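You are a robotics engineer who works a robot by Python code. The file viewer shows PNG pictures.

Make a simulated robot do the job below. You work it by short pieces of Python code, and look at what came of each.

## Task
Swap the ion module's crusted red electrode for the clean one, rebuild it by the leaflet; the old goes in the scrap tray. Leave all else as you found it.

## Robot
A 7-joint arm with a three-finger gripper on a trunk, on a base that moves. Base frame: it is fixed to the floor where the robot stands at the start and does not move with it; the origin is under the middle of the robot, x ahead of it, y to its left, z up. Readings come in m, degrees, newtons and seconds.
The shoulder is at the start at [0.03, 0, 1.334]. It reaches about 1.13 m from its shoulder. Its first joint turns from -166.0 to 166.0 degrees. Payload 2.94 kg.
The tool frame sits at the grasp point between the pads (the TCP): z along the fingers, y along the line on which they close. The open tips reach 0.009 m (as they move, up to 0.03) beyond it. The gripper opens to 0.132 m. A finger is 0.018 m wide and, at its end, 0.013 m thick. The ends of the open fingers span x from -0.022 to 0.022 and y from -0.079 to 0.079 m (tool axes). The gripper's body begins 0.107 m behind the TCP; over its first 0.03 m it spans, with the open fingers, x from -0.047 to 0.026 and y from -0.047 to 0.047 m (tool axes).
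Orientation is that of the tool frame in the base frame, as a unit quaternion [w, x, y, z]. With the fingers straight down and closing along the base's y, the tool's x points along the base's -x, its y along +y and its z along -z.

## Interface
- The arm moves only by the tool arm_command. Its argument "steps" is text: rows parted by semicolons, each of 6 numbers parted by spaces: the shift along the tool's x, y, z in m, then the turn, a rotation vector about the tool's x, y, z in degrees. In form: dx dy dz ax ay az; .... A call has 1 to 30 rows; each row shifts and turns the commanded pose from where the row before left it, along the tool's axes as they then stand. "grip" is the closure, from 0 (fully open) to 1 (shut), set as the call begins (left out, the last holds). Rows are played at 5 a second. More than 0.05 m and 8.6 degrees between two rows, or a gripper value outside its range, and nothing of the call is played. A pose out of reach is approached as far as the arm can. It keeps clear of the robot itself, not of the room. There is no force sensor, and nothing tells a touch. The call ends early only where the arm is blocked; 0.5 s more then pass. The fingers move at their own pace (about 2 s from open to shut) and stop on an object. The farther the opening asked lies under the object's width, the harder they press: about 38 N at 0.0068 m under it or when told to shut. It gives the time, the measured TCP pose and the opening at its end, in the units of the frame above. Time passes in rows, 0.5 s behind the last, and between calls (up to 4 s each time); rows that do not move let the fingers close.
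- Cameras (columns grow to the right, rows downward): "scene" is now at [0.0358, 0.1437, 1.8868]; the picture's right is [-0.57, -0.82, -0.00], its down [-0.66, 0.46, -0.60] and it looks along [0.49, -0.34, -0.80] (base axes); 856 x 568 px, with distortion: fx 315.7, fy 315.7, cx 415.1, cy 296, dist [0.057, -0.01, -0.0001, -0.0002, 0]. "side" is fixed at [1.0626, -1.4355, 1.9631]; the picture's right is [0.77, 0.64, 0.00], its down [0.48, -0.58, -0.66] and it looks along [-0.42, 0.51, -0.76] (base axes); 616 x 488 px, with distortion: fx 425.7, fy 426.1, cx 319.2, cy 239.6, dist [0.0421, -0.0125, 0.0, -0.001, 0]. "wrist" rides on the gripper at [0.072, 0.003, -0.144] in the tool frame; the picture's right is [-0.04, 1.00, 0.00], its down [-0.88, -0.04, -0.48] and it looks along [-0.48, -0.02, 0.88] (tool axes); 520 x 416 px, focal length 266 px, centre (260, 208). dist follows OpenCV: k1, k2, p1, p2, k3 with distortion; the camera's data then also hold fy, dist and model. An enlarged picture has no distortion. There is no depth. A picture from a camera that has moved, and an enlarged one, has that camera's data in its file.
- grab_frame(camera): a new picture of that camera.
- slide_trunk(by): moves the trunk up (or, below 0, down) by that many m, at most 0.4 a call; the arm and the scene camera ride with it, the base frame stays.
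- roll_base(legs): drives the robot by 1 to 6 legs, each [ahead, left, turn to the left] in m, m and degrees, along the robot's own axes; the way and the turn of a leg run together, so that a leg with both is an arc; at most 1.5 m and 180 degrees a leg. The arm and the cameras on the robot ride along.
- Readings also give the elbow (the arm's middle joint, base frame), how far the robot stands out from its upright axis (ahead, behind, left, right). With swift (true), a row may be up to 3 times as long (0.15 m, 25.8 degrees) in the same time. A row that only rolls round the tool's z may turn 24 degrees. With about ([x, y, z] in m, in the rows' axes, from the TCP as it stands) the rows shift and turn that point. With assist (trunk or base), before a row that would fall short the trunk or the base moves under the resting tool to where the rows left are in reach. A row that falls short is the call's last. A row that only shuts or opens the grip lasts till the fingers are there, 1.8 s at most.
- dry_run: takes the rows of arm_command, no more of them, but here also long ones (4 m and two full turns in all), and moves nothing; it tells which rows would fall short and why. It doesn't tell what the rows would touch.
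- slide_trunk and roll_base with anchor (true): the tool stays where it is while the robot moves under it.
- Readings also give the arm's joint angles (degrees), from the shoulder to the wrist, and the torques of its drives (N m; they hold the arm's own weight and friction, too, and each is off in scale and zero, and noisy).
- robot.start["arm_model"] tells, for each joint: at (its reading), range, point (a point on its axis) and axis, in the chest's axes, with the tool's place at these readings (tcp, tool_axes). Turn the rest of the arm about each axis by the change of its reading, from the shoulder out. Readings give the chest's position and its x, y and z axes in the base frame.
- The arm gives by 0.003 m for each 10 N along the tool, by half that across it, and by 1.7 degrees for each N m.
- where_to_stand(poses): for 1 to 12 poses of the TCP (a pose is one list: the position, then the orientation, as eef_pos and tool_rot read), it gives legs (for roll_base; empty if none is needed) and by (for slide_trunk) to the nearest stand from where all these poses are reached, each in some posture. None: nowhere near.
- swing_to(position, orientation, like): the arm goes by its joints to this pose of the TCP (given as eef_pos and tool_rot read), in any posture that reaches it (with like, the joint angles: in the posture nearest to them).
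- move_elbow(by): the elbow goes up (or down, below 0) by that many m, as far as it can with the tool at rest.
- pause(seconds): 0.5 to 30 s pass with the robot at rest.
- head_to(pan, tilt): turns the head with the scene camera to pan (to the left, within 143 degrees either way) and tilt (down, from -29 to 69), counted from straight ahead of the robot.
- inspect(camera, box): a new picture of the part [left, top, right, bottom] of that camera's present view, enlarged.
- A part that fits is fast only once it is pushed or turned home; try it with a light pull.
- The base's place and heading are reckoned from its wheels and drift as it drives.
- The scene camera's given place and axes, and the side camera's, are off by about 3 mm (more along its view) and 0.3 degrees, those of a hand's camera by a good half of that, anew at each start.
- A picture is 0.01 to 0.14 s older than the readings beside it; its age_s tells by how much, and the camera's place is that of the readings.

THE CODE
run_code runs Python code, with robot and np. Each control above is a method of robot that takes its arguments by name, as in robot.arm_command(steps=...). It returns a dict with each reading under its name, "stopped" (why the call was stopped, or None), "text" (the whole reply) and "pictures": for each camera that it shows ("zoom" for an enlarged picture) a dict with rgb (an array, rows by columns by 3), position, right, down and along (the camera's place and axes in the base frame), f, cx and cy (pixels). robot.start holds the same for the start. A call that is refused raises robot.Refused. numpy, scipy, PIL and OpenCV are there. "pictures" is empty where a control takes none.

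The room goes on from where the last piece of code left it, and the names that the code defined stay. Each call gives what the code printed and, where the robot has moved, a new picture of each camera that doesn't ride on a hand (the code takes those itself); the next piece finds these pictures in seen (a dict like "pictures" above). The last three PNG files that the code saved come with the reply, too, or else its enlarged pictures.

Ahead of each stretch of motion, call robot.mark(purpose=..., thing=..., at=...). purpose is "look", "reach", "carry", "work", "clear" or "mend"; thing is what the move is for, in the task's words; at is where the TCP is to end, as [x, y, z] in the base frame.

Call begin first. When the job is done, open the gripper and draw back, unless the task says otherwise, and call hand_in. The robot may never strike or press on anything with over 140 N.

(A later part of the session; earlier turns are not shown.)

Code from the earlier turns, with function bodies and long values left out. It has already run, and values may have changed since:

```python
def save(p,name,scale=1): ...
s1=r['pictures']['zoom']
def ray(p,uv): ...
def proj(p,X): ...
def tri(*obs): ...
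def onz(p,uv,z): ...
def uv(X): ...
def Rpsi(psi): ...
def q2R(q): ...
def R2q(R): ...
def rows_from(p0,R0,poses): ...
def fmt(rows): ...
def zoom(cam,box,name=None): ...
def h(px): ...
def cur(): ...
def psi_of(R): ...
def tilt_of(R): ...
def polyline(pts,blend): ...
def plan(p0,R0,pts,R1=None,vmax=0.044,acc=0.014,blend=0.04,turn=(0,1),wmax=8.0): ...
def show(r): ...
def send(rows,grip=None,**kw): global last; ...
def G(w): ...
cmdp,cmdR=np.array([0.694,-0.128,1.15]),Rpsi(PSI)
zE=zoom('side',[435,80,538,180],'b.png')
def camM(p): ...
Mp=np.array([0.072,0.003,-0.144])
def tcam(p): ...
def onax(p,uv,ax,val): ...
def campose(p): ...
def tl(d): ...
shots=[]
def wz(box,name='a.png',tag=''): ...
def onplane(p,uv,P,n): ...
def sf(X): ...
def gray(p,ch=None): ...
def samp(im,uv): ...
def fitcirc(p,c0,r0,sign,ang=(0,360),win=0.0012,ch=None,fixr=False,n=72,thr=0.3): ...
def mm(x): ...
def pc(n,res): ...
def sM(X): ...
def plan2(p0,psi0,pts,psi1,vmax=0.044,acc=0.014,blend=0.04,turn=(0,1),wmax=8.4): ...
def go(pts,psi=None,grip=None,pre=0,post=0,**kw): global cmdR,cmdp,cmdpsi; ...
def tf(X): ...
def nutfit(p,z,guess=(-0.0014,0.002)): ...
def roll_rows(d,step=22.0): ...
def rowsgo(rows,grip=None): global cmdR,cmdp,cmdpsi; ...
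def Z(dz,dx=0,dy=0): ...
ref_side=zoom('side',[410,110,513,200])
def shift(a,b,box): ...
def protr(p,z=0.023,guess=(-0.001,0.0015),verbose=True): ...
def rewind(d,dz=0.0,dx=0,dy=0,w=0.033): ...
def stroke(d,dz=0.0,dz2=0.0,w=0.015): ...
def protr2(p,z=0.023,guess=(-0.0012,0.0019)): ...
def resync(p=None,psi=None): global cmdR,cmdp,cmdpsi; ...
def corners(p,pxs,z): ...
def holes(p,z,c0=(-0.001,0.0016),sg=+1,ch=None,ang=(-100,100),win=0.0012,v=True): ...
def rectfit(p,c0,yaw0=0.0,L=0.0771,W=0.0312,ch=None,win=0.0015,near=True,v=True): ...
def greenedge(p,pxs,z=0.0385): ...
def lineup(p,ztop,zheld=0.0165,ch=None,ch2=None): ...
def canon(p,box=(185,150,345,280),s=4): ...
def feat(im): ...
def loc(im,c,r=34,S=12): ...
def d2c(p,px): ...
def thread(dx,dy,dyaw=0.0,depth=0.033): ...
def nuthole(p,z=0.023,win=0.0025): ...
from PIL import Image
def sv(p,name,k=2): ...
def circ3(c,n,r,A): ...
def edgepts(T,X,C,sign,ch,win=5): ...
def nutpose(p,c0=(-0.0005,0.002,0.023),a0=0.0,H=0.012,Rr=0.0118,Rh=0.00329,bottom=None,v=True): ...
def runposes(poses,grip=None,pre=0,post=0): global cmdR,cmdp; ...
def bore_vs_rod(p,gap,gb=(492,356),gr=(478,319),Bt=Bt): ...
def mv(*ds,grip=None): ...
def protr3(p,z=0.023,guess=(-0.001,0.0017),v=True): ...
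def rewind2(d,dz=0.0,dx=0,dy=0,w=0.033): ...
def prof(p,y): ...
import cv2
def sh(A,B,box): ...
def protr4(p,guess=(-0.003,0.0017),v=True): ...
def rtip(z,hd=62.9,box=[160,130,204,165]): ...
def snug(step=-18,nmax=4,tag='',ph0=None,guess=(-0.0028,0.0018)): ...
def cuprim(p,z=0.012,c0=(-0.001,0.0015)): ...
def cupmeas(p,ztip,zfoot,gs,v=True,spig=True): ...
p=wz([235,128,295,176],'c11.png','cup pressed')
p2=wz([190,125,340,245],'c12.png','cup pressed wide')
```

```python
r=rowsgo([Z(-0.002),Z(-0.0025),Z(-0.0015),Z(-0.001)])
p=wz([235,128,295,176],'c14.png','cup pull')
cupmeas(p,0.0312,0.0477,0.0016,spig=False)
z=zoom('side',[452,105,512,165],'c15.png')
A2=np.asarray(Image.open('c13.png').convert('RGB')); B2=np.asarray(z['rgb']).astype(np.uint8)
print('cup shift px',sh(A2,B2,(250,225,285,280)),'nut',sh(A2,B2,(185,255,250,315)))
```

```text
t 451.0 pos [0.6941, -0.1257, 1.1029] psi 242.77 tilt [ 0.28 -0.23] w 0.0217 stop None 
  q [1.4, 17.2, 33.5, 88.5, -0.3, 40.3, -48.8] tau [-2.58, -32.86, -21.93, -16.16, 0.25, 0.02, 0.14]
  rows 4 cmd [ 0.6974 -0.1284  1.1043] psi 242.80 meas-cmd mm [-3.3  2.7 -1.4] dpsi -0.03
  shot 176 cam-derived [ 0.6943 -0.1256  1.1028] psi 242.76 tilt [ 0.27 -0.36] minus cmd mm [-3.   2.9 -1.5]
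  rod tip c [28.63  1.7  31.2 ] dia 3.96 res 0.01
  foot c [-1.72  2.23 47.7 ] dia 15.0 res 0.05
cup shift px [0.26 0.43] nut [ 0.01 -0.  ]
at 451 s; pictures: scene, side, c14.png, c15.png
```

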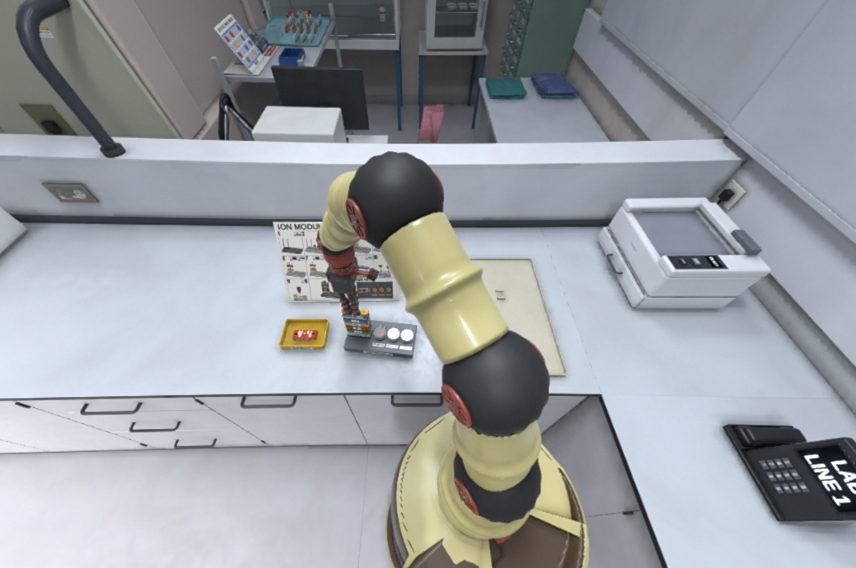

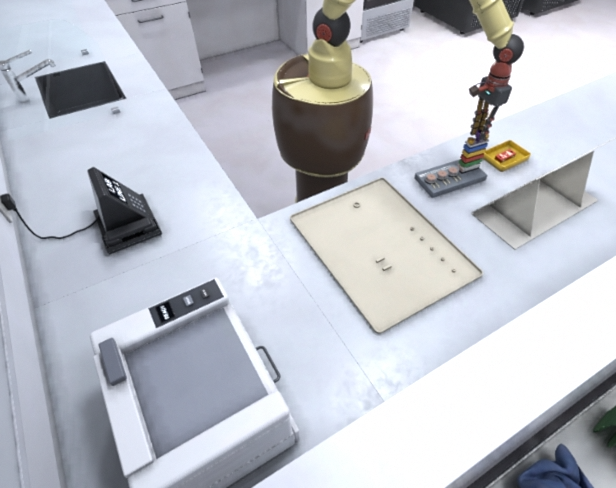

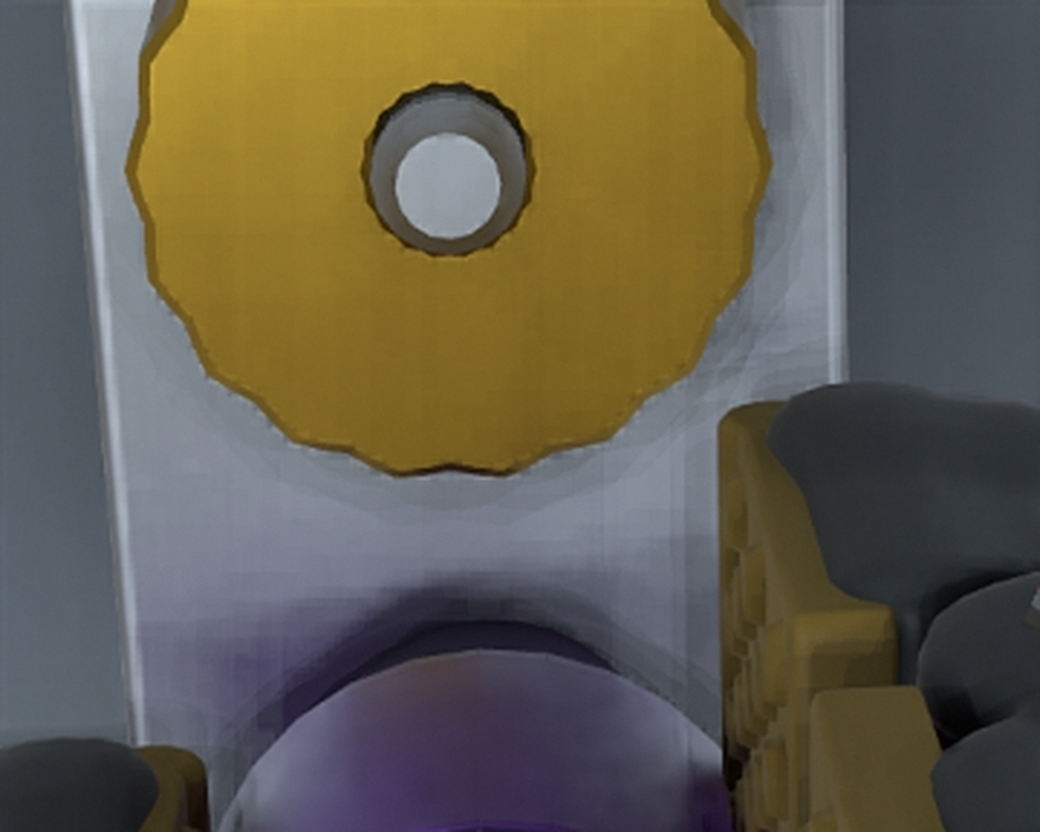

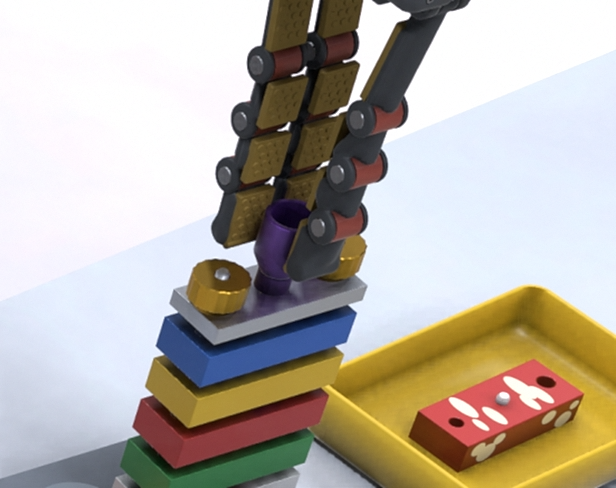

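```python
p3=wz([190,125,340,245],'c16.png','cup pull wide')
def heights(p,gy):
    T=tcam(p)
    a=fitcirc(T,[0.0285,gy,0.0315],0.002,-1,win=0.001,ch=(0,0,1)); b=fitcirc(T,[-0.031,gy,0.0315],0.002,-1,win=0.001,ch=(0,0,1))
    a=fitcirc(T,a[0],0.002,-1,win=0.0004,ch=(0,0,1)); b=fitcirc(T,b[0],0.002,-1,win=0.0004,ch=(0,0,1))
    d=np.linalg.norm(a[0]-b[0]); zt=Mp[2]+(0.0315-Mp[2])*0.0597/d
    # cup: near outer edge of the rim, far inner edge of the rim, far lower edge of the body
    n=fitcirc(T,[-0.0014,0.0021,0.012],0.0116,-1,win=0.001,ang=(130,230),ch=(0,-1,1),fixr=True)
    f=fitcirc(T,[-0.0014,0.0021,0.012],0.0098,+1,win=0.001,ang=(-50,50),ch=(0,0,1),fixr=True)
    l=fitcirc(T,[-0.0012,0.002,0.032],0.0114,+1,win=0.001,ang=(-25,25),ch=(1,1,1),fixr=True)
    print('tips',mm(a[0]),mm(b[0]),'-> z',mm(zt),'| rim near',mm(n[0]),mm(n[2]),'far inner',mm(f[0]),mm(f[2]),'span',mm(f[0][0]-n[0][0]))
for i,gy in ((1,0.002),(2,0.0023),(175,0.0013),(177,0.0016)): print(i,end=' '); heights(shots[i][1],gy)
for k in ('s1','s2','s3','s4','sd','ref_side','zD','zE','zF','zG','zH'):
    q=globals()[k]; print(k,np.round(q['position'],3),q['f'],q['cx'],q['cy'])
W=Image.new('RGB',(1500,1000))
for j,i in enumerate((2,177)):
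    im=np.asarray(shots[i][1]['rgb']).astype(np.uint8); W.paste(Image.fromarray(im[110:310,180:330]).resize((750,1000),Image.BICUBIC),(750*j,0))
W.save('cmp.png')
```

```text
shot 177 cam-derived [ 0.6943 -0.1256  1.1028] psi 242.76 tilt [ 0.27 -0.36] minus cmd mm [-3.   2.9 -1.5]
1 tips [28.31  2.04 31.5 ] [-31.54   2.13  31.5 ] -> z 31.05 | rim near [-1.13  2.01 12.  ] 0.04 far inner [-0.88  1.98 12.  ] 0.04 span 0.25
2 tips [28.54  2.41 31.5 ] [-31.39   2.48  31.5 ] -> z 30.82 | rim near [-1.34  2.12 12.  ] 0.04 far inner [-1.08  2.11 12.  ] 0.02 span 0.26
175 tips [28.5  1.4 31.5] [-31.55   1.98  31.5 ] -> z 30.47 | rim near [-1.93  2.15 12.  ] 0.04 far inner [-1.52  2.15 12.  ] 0.03 span 0.41
177 tips [28.56  1.69 31.5 ] [-31.54   2.3   31.5 ] -> z 30.32 | rim near [-1.96  2.18 12.  ] 0.04 far inner [-1.55  2.13 12.  ] 0.02 span 0.41
s1 [ 1.063 -1.436  1.963] 2543.4 -654.7 739.7
s2 [ 1.063 -1.436  1.963] 2535.7 -269.8 116.6
s3 [ 1.063 -1.436  1.963] 2535.7 -32.8 413.9
s4 [ 1.063 -1.436  1.963] 1672.1 -541.3 427.4
sd [ 1.063 -1.436  1.963] 425.7 319.2 239.6
ref_side [ 1.063 -1.436  1.963] 2317.6 -462.2 701.3
zD [ 0.654 -0.186  1.296] 1005.4 241.1 389.5
zE [ 1.063 -1.436  1.963] 2091.8 -507.3 777.5
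zF [ 0.107 -0.114  1.886] 2567.8 913.8 170.3
zG [ 0.655 -0.186  1.296] 406.6 244.7 189.6
zH [ 0.658 -0.188  1.248] 737.3 246.1 230.2
at 451 s; pictures: c16.png, cmp.png
```

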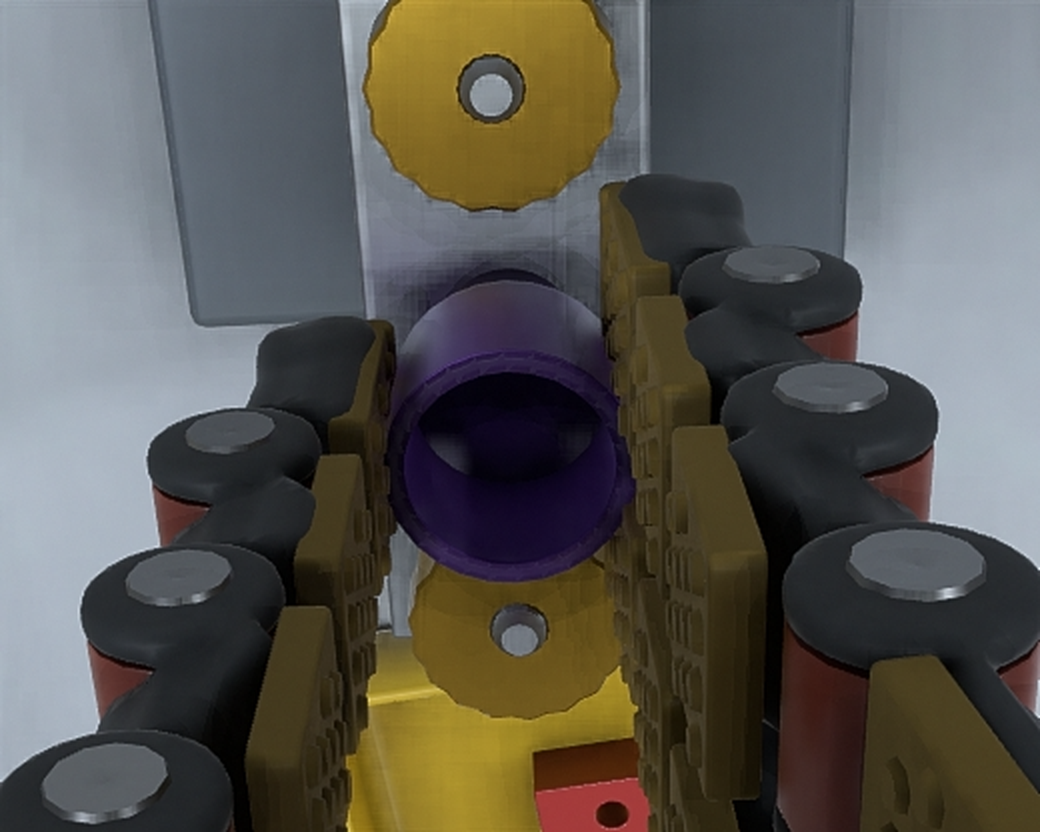

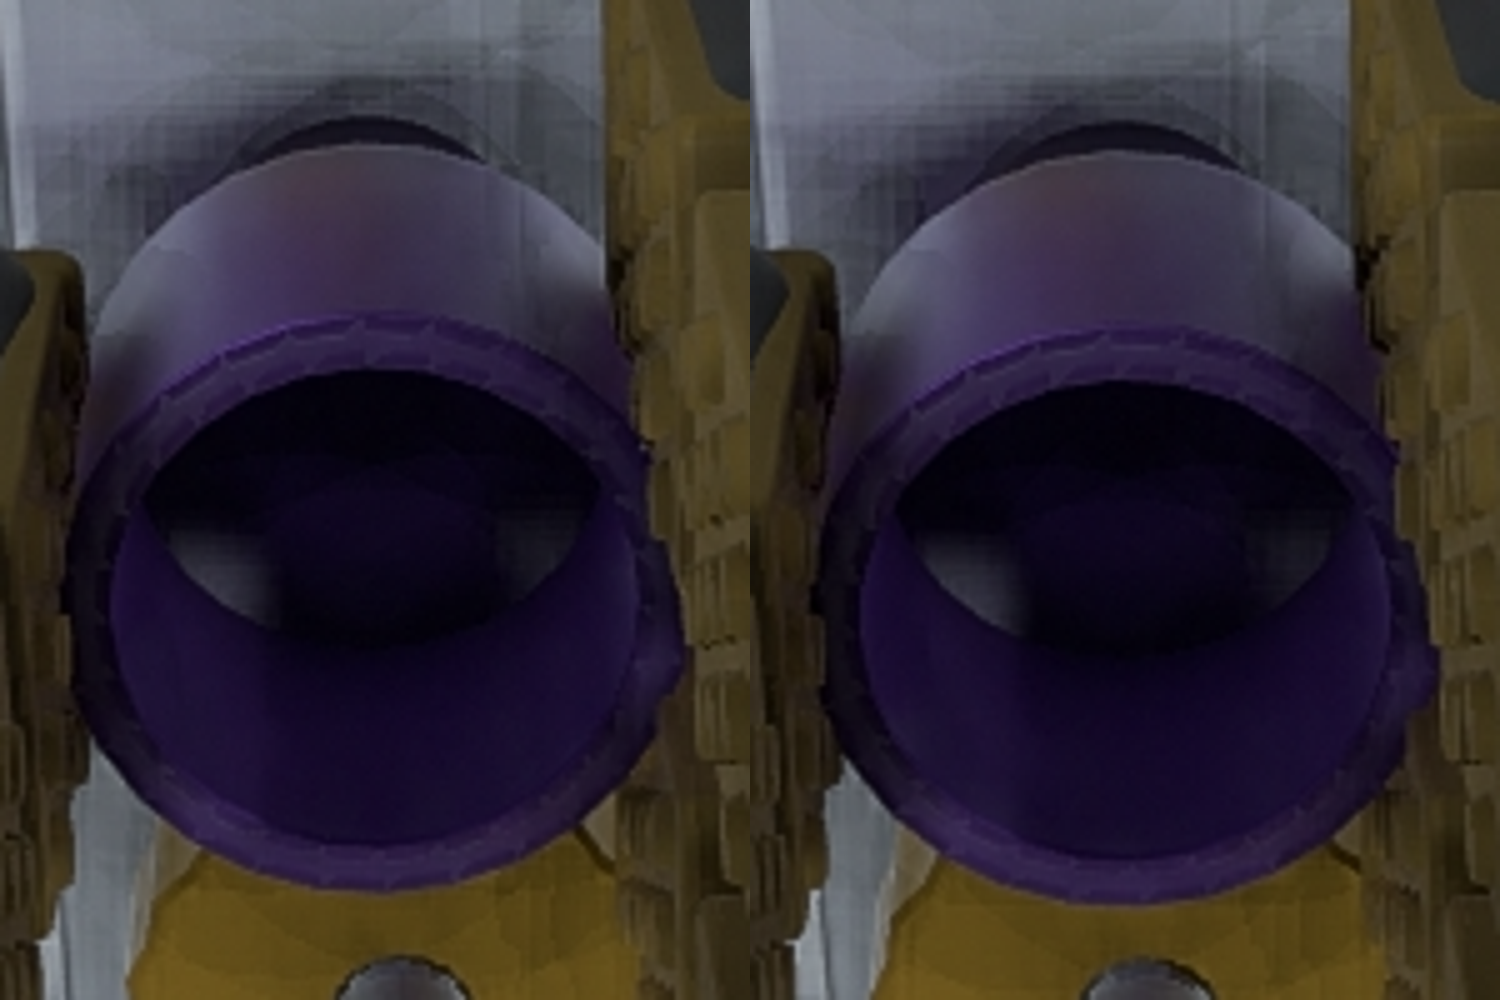

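```python
def Kof(q): return np.array([[q['f'],0,q['cx']],[0,q['f'],q['cy']],[0,0,1.]])@np.array([q['right'],q['down'],q['along']])
def warp_to(q,ref,k=1,size=None):
    S=np.array([[k,0,(k-1)/2],[0,k,(k-1)/2],[0,0,1.]]); H=S@Kof(ref)@np.linalg.inv(Kof(q)); hh,ww=np.asarray(ref['rgb']).shape[:2]
    return cv2.warpPerspective(np.asarray(q['rgb']).astype(np.uint8),H,(ww*k,hh*k),flags=cv2.INTER_CUBIC)
znow=zoom('side',[452,105,512,165],'c17.png')
def side_cmp(znow):
    I0=warp_to(s1,znow); I1=np.asarray(znow['rgb']).astype(np.uint8)
    for nm,b in dict(cup_left=(248,205,280,270),cup_rim=(258,195,290,232),plate_r=(163,285,195,325),plate_front=(200,322,250,350),plate_l=(345,275,375,305),nutR=(195,255,250,300),base=(60,440,140,480)).items():
        try: print(nm,sh(I0,I1,b))
        except Exception as e: print(nm,'fail')
    W=Image.new('RGB',(1600,800)); W.paste(Image.fromarray(I0[170:370,160:380]).resize((800,727),Image.BICUBIC),(0,0)); W.paste(Image.fromarray(I1[170:370,160:380]).resize((800,727),Image.BICUBIC),(800,0)); W.save('cmp.png')
side_cmp(znow)
```

```text
cup_left [ 1.17 -0.68]
cup_rim [-2.99 -3.87]
plate_r [ 1.01 -1.1 ]
plate_front [ 0.99 -1.31]
plate_l [ 0.97 -1.12]
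nutR [0.02 0.17]
base [1.53 0.23]
at 451 s; pictures: c17.png, cmp.png
```

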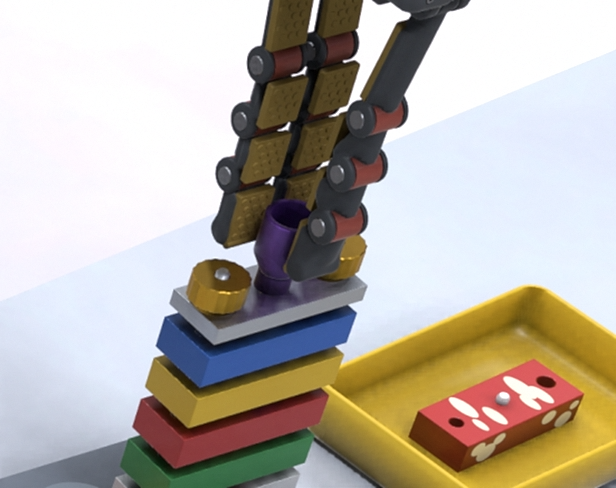

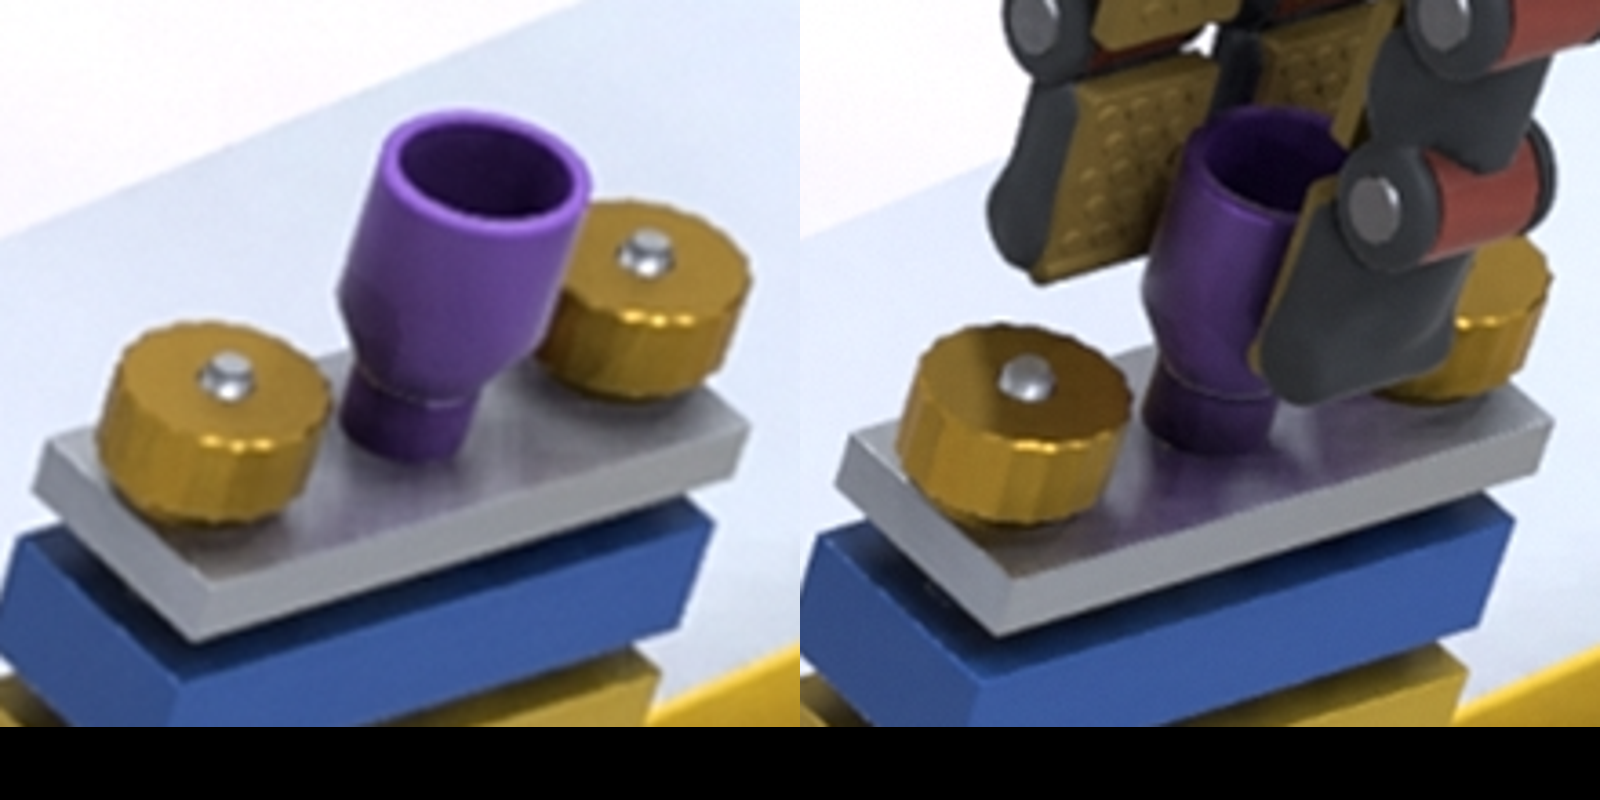

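```python
zf=zoom('side',[460,128,498,158],'c18.png')
I0=warp_to(s1,zf); I1=np.asarray(zf['rgb']).astype(np.uint8); I2=warp_to(zE,zf)
W=Image.new('RGB',(1232,976)); W.paste(Image.fromarray(I0),(0,0)); W.paste(Image.fromarray(I1),(616,0)); W.paste(Image.fromarray(I2),(0,488))
G0=I0.astype(float); G1=I1.astype(float)
pur=lambda I:(I[...,2]-I[...,1])/(I.sum(2)+30)
M=np.stack([pur(G0),pur(G1),pur(G1)],2); W.paste(Image.fromarray((M/0.3*255).clip(0,255).astype(np.uint8)),(616,488))
W.save('cmp.png'); print(zf['f'])
```

```text
6666.4
at 451 s; pictures: c18.png, cmp.png
```

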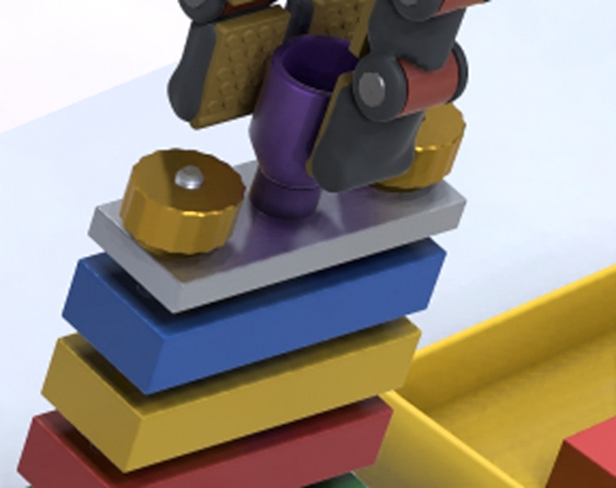

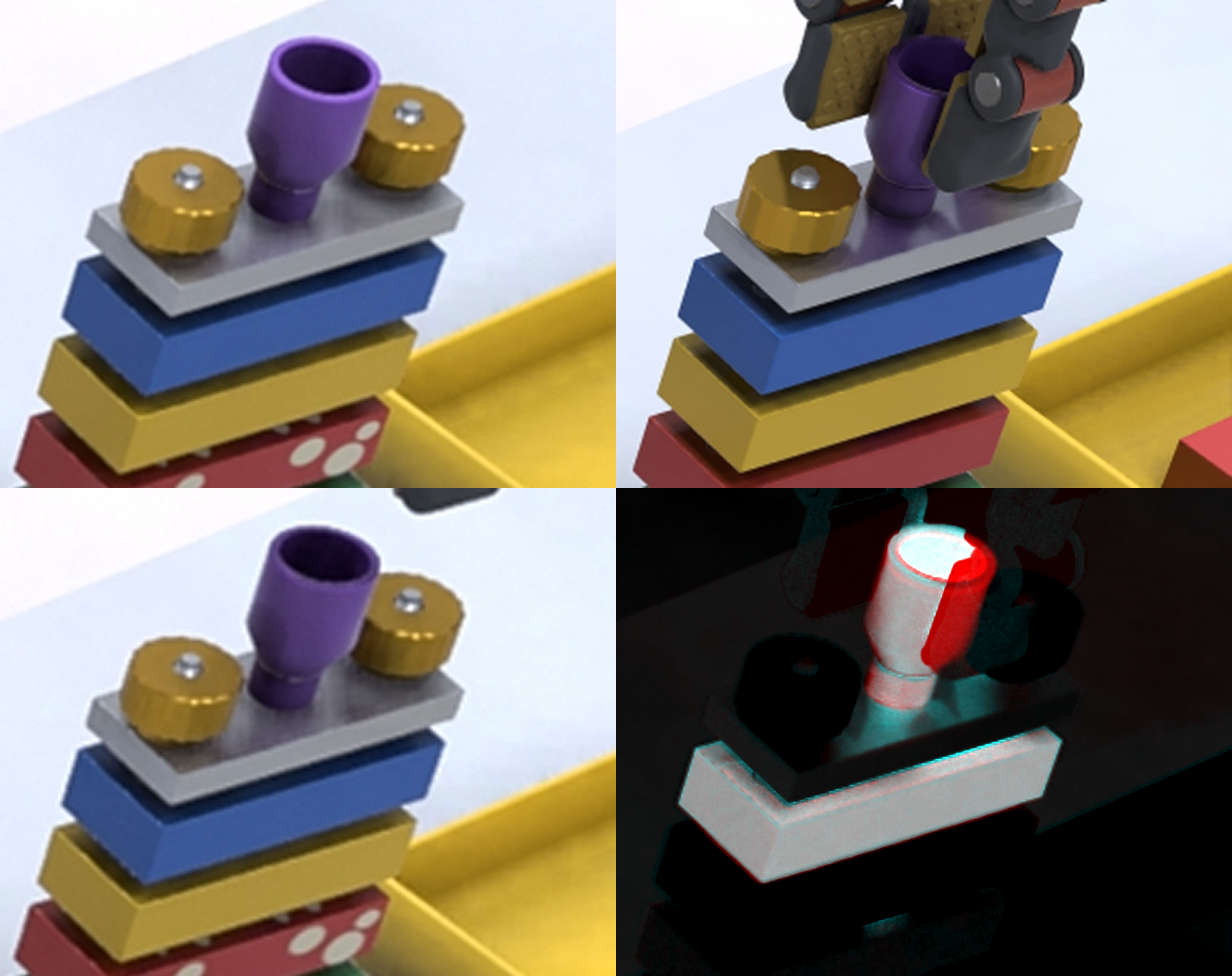

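```python
r=mv((0,0.8,0.6))
p=wz([190,125,340,245],'c19.png','cup pull 2'); heights(p,0.0014)
zf2=zoom('side',[460,128,498,158],'c20.png'); I3=np.asarray(zf2['rgb']).astype(np.uint8)
print('cup shift px',sh(I1,I3,(245,110,300,215)),'nut',sh(I1,I3,(115,145,245,255)))
```

```text
t 451.5 pos [0.6941, -0.1257, 1.1029] psi 242.77 tilt [ 0.31 -0.08] w 0.0217 stop None 
  q [1.4, 17.0, 33.6, 88.7, -0.3, 40.2, -48.8] tau [-0.81, -34.81, -24.17, -16.44, 0.25, 0.57, 0.06]
  rows 1 cmd [ 0.6974 -0.1276  1.1049] meas-cmd mm [-3.3  1.9 -2. ]
  shot 178 cam-derived [ 0.6942 -0.1255  1.1028] psi 242.76 tilt [ 0.32 -0.35] minus cmd mm [-3.1  2.1 -2.1]
tips [28.55  1.68 31.5 ] [-31.54   2.27  31.5 ] -> z 30.32 | rim near [-1.96  2.19 12.  ] 0.04 far inner [-1.55  2.13 12.  ] 0.03 span 0.41
cup shift px [-0.   -0.01] nut [-0.  0.]
at 452 s; pictures: scene, side, c19.png, c20.png
```

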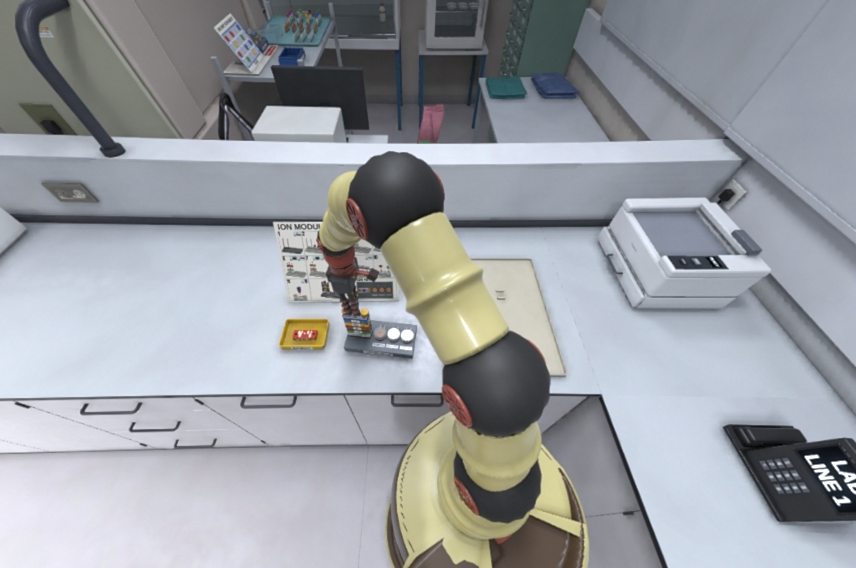

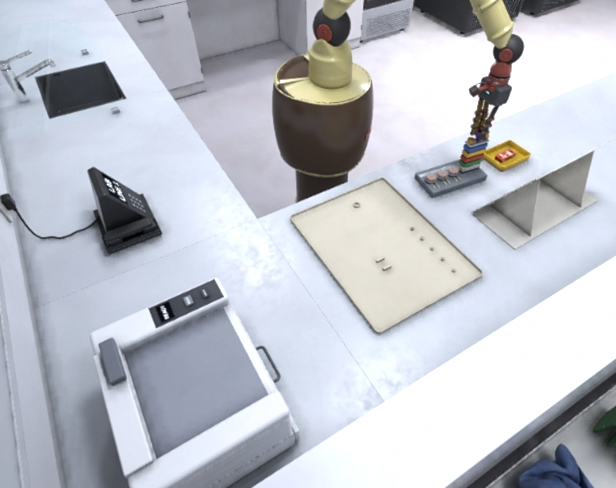

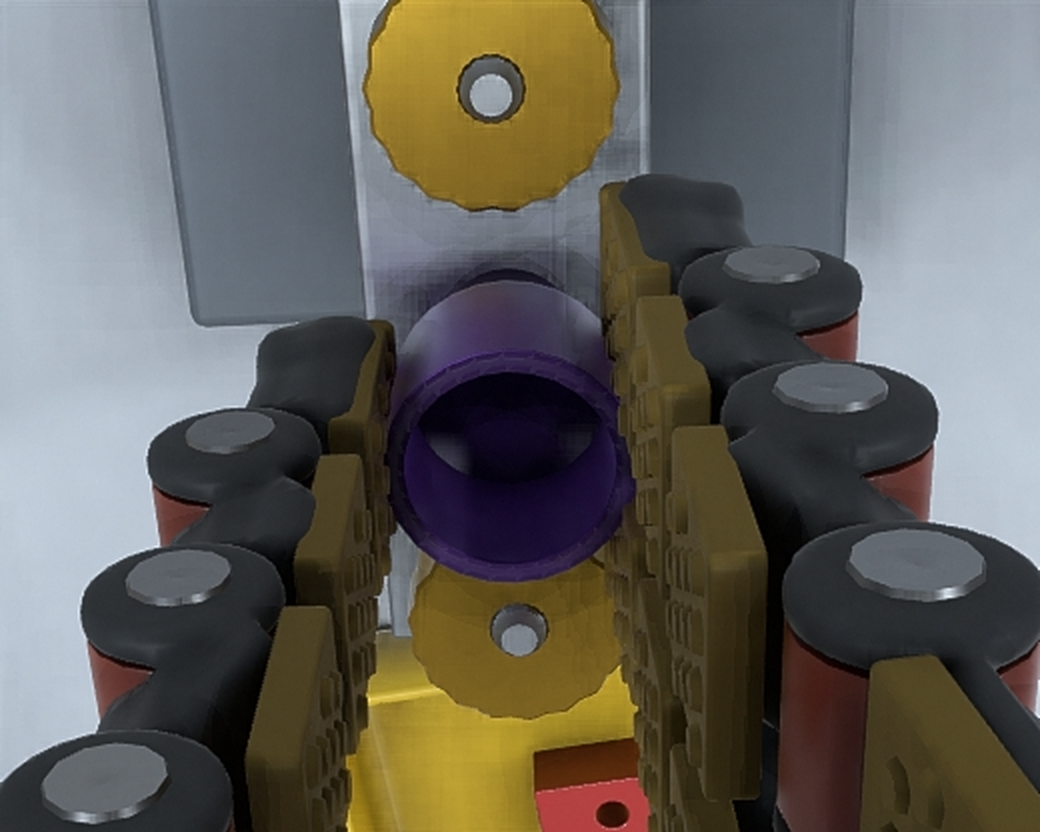

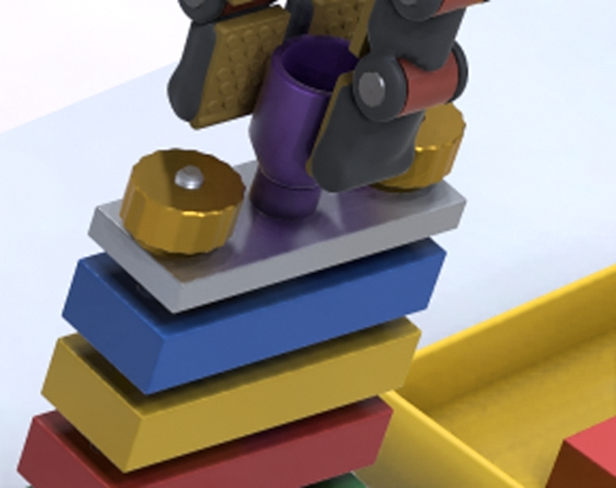

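```python
end=np.array([0.60,-0.32,1.23])
robot.mark(purpose='clear',thing='purple cup',at=[float(x) for x in end])
r=rowsgo([Z(0.0022),Z(0),Z(0)],grip=G(0.05))
assert r['width']>0.035
resync(cmdp,242.8)
r=go([[0.6974,-0.1276,1.19],end],235.0,grip=0.0,acc=0.007,vmax=0.035,blend=0.04,turn=(0.3,1))
f1=zoom('scene',[335,298,385,343],'f1.png')
f2=zoom('scene',[265,270,435,380],'f2.png')
zf3=zoom('side',[460,128,498,158],'f3.png'); I4=np.asarray(zf3['rgb']).astype(np.uint8)
for nm,b in dict(cup=(240,30,385,140),plate_r=(80,200,125,262),plate_front=(160,270,260,318),plate_l=(430,190,475,240),nutR=(150,150,230,200)).items(): print(nm,sh(I0,I4,b))
print('module',shift(ref_side, zoom('side',[410,110,513,200]),(20,300,250,480)))
```

```text
t 452.5 pos [0.6932, -0.1245, 1.1039] psi 242.77 tilt [ 0.28 -0.23] w 0.0503 stop None 
  q [1.3, 17.2, 33.5, 88.5, -0.3, 40.3, -48.7] tau [-0.12, -29.81, -21.51, -15.39, 0.11, 0.28, 0.16]
  rows 3 cmd [ 0.6974 -0.1276  1.1027] psi 242.80 meas-cmd mm [-4.2  3.1  1.2] dpsi -0.03
t 456.3 pos [0.5951, -0.3164, 1.2315] psi 234.92 tilt [0.26 0.  ] w 0.1319 stop None 
  q [22.1, -4.5, 30.9, 104.8, 0.0, 48.4, -61.9] tau [-0.31, -21.23, -19.8, -16.19, 0.25, 0.18, 0.28]
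  rows 13 cmd [ 0.6  -0.32  1.23] psi 235.00 meas-cmd mm [-4.9  3.6  1.5]
cup [ 2.5  -2.59]
plate_r [ 2.39 -2.08]
plate_front [ 2.32 -3.35]
plate_l [ 2.22 -2.38]
nutR [0.65 0.29]
module [-0.04  0.06]
at 456 s; pictures: scene, side, f1.png, f2.png, f3.png
```

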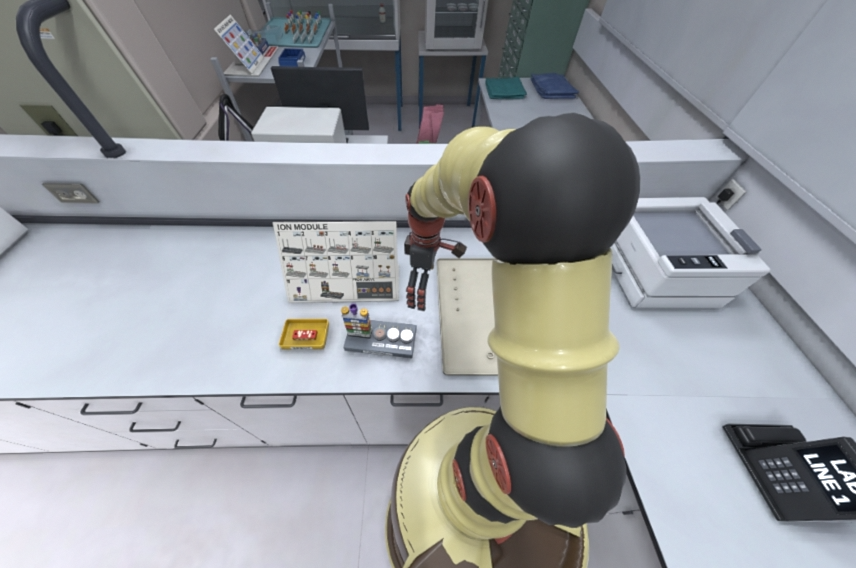

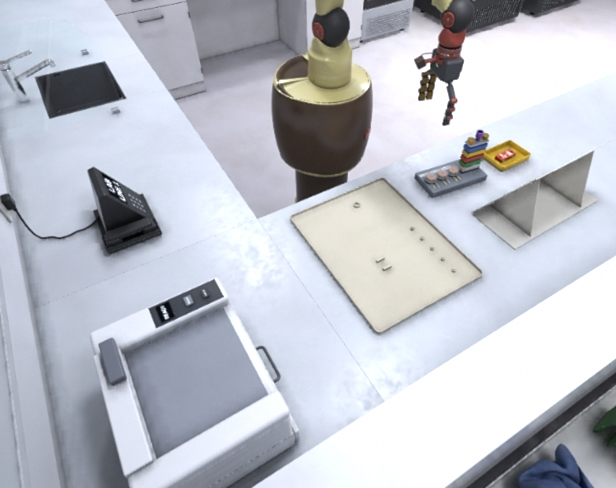

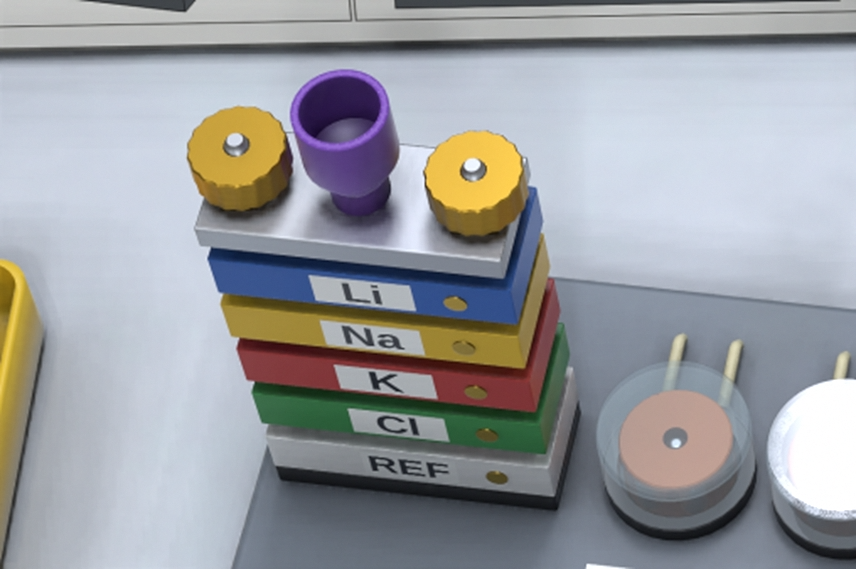

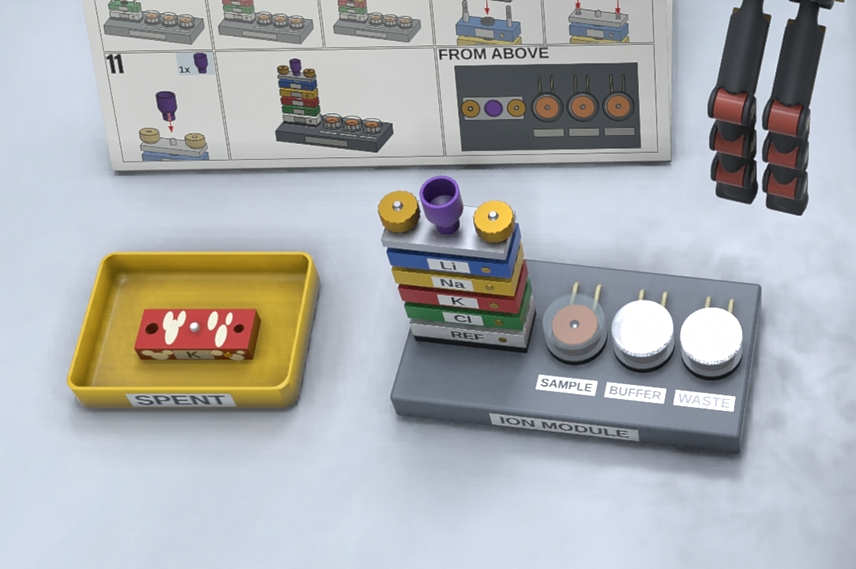

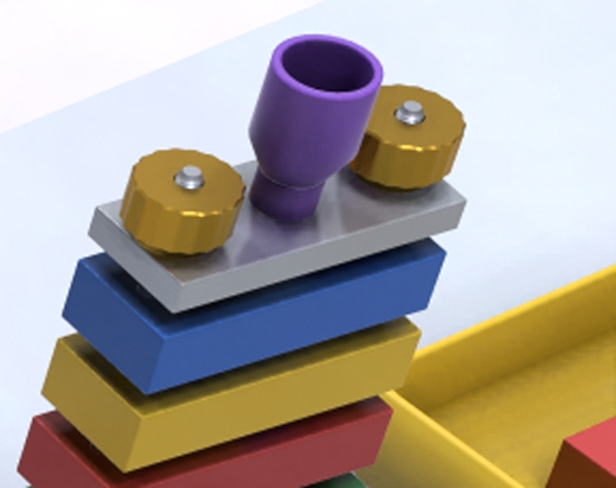

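```python
f4=zoom('scene',[268,215,408,308],'f4.png')
a=np.asarray(robot.start['pictures']['side']['rgb']).astype(np.uint8); b=np.asarray(robot.grab_frame(camera='side')['pictures']['side']['rgb']).astype(np.uint8)
d=(np.abs(cv2.GaussianBlur(a,(3,3),0).astype(int)-cv2.GaussianBlur(b,(3,3),0).astype(int))*3).clip(0,255).astype(np.uint8)
Image.fromarray(np.hstack([a,b,d])).save('f5.png')
```

```text
at 456 s; pictures: f4.png, f5.png
```

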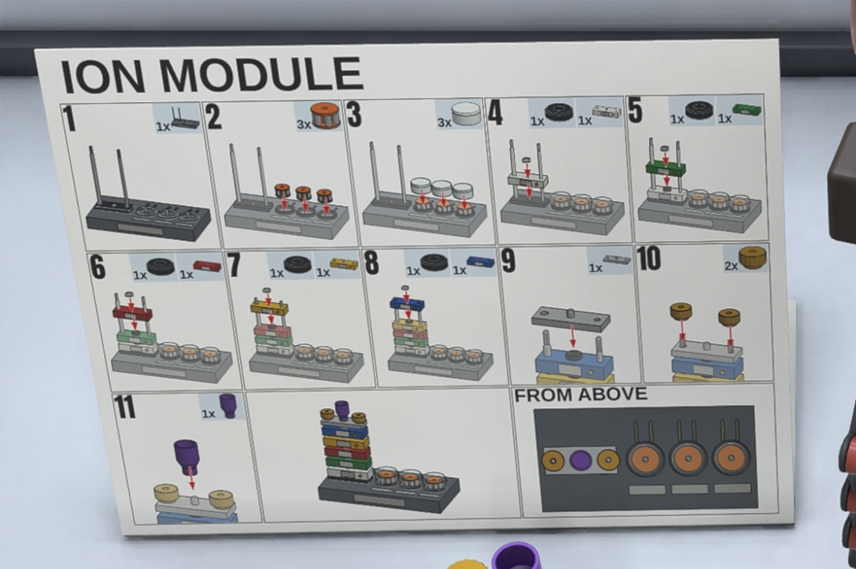

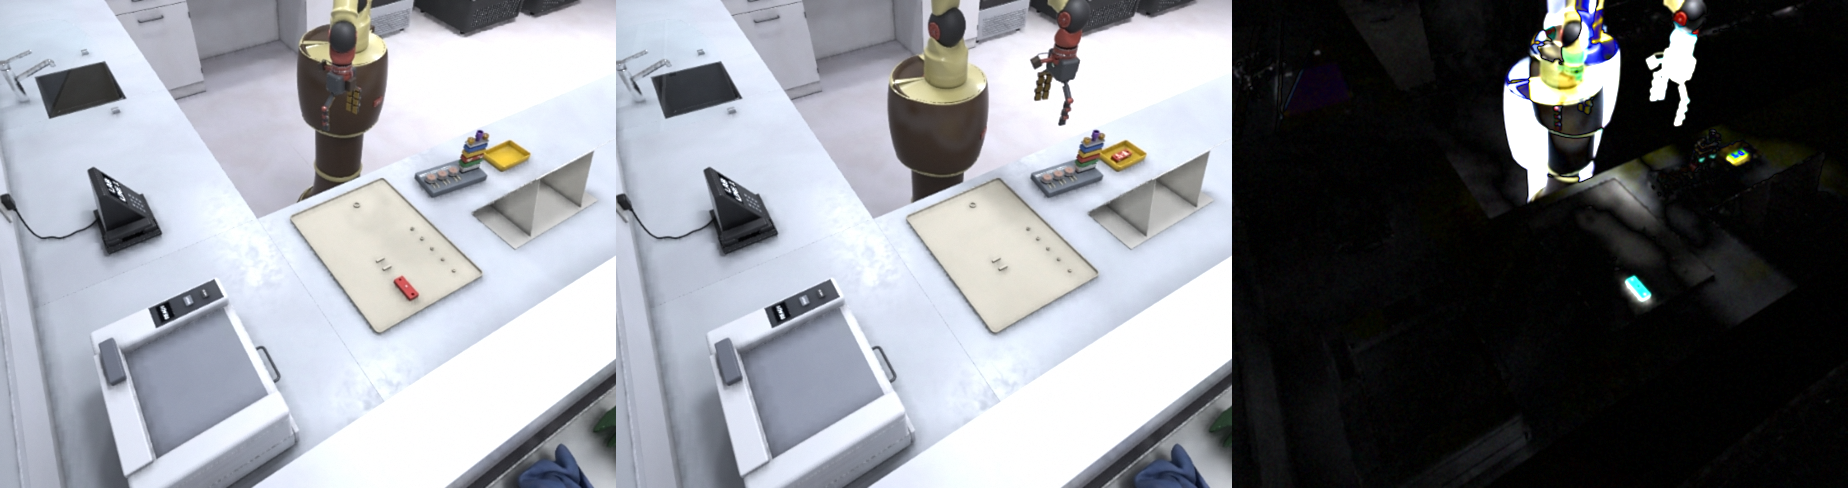

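Request:
hand_in()

```text
Handed in.
```

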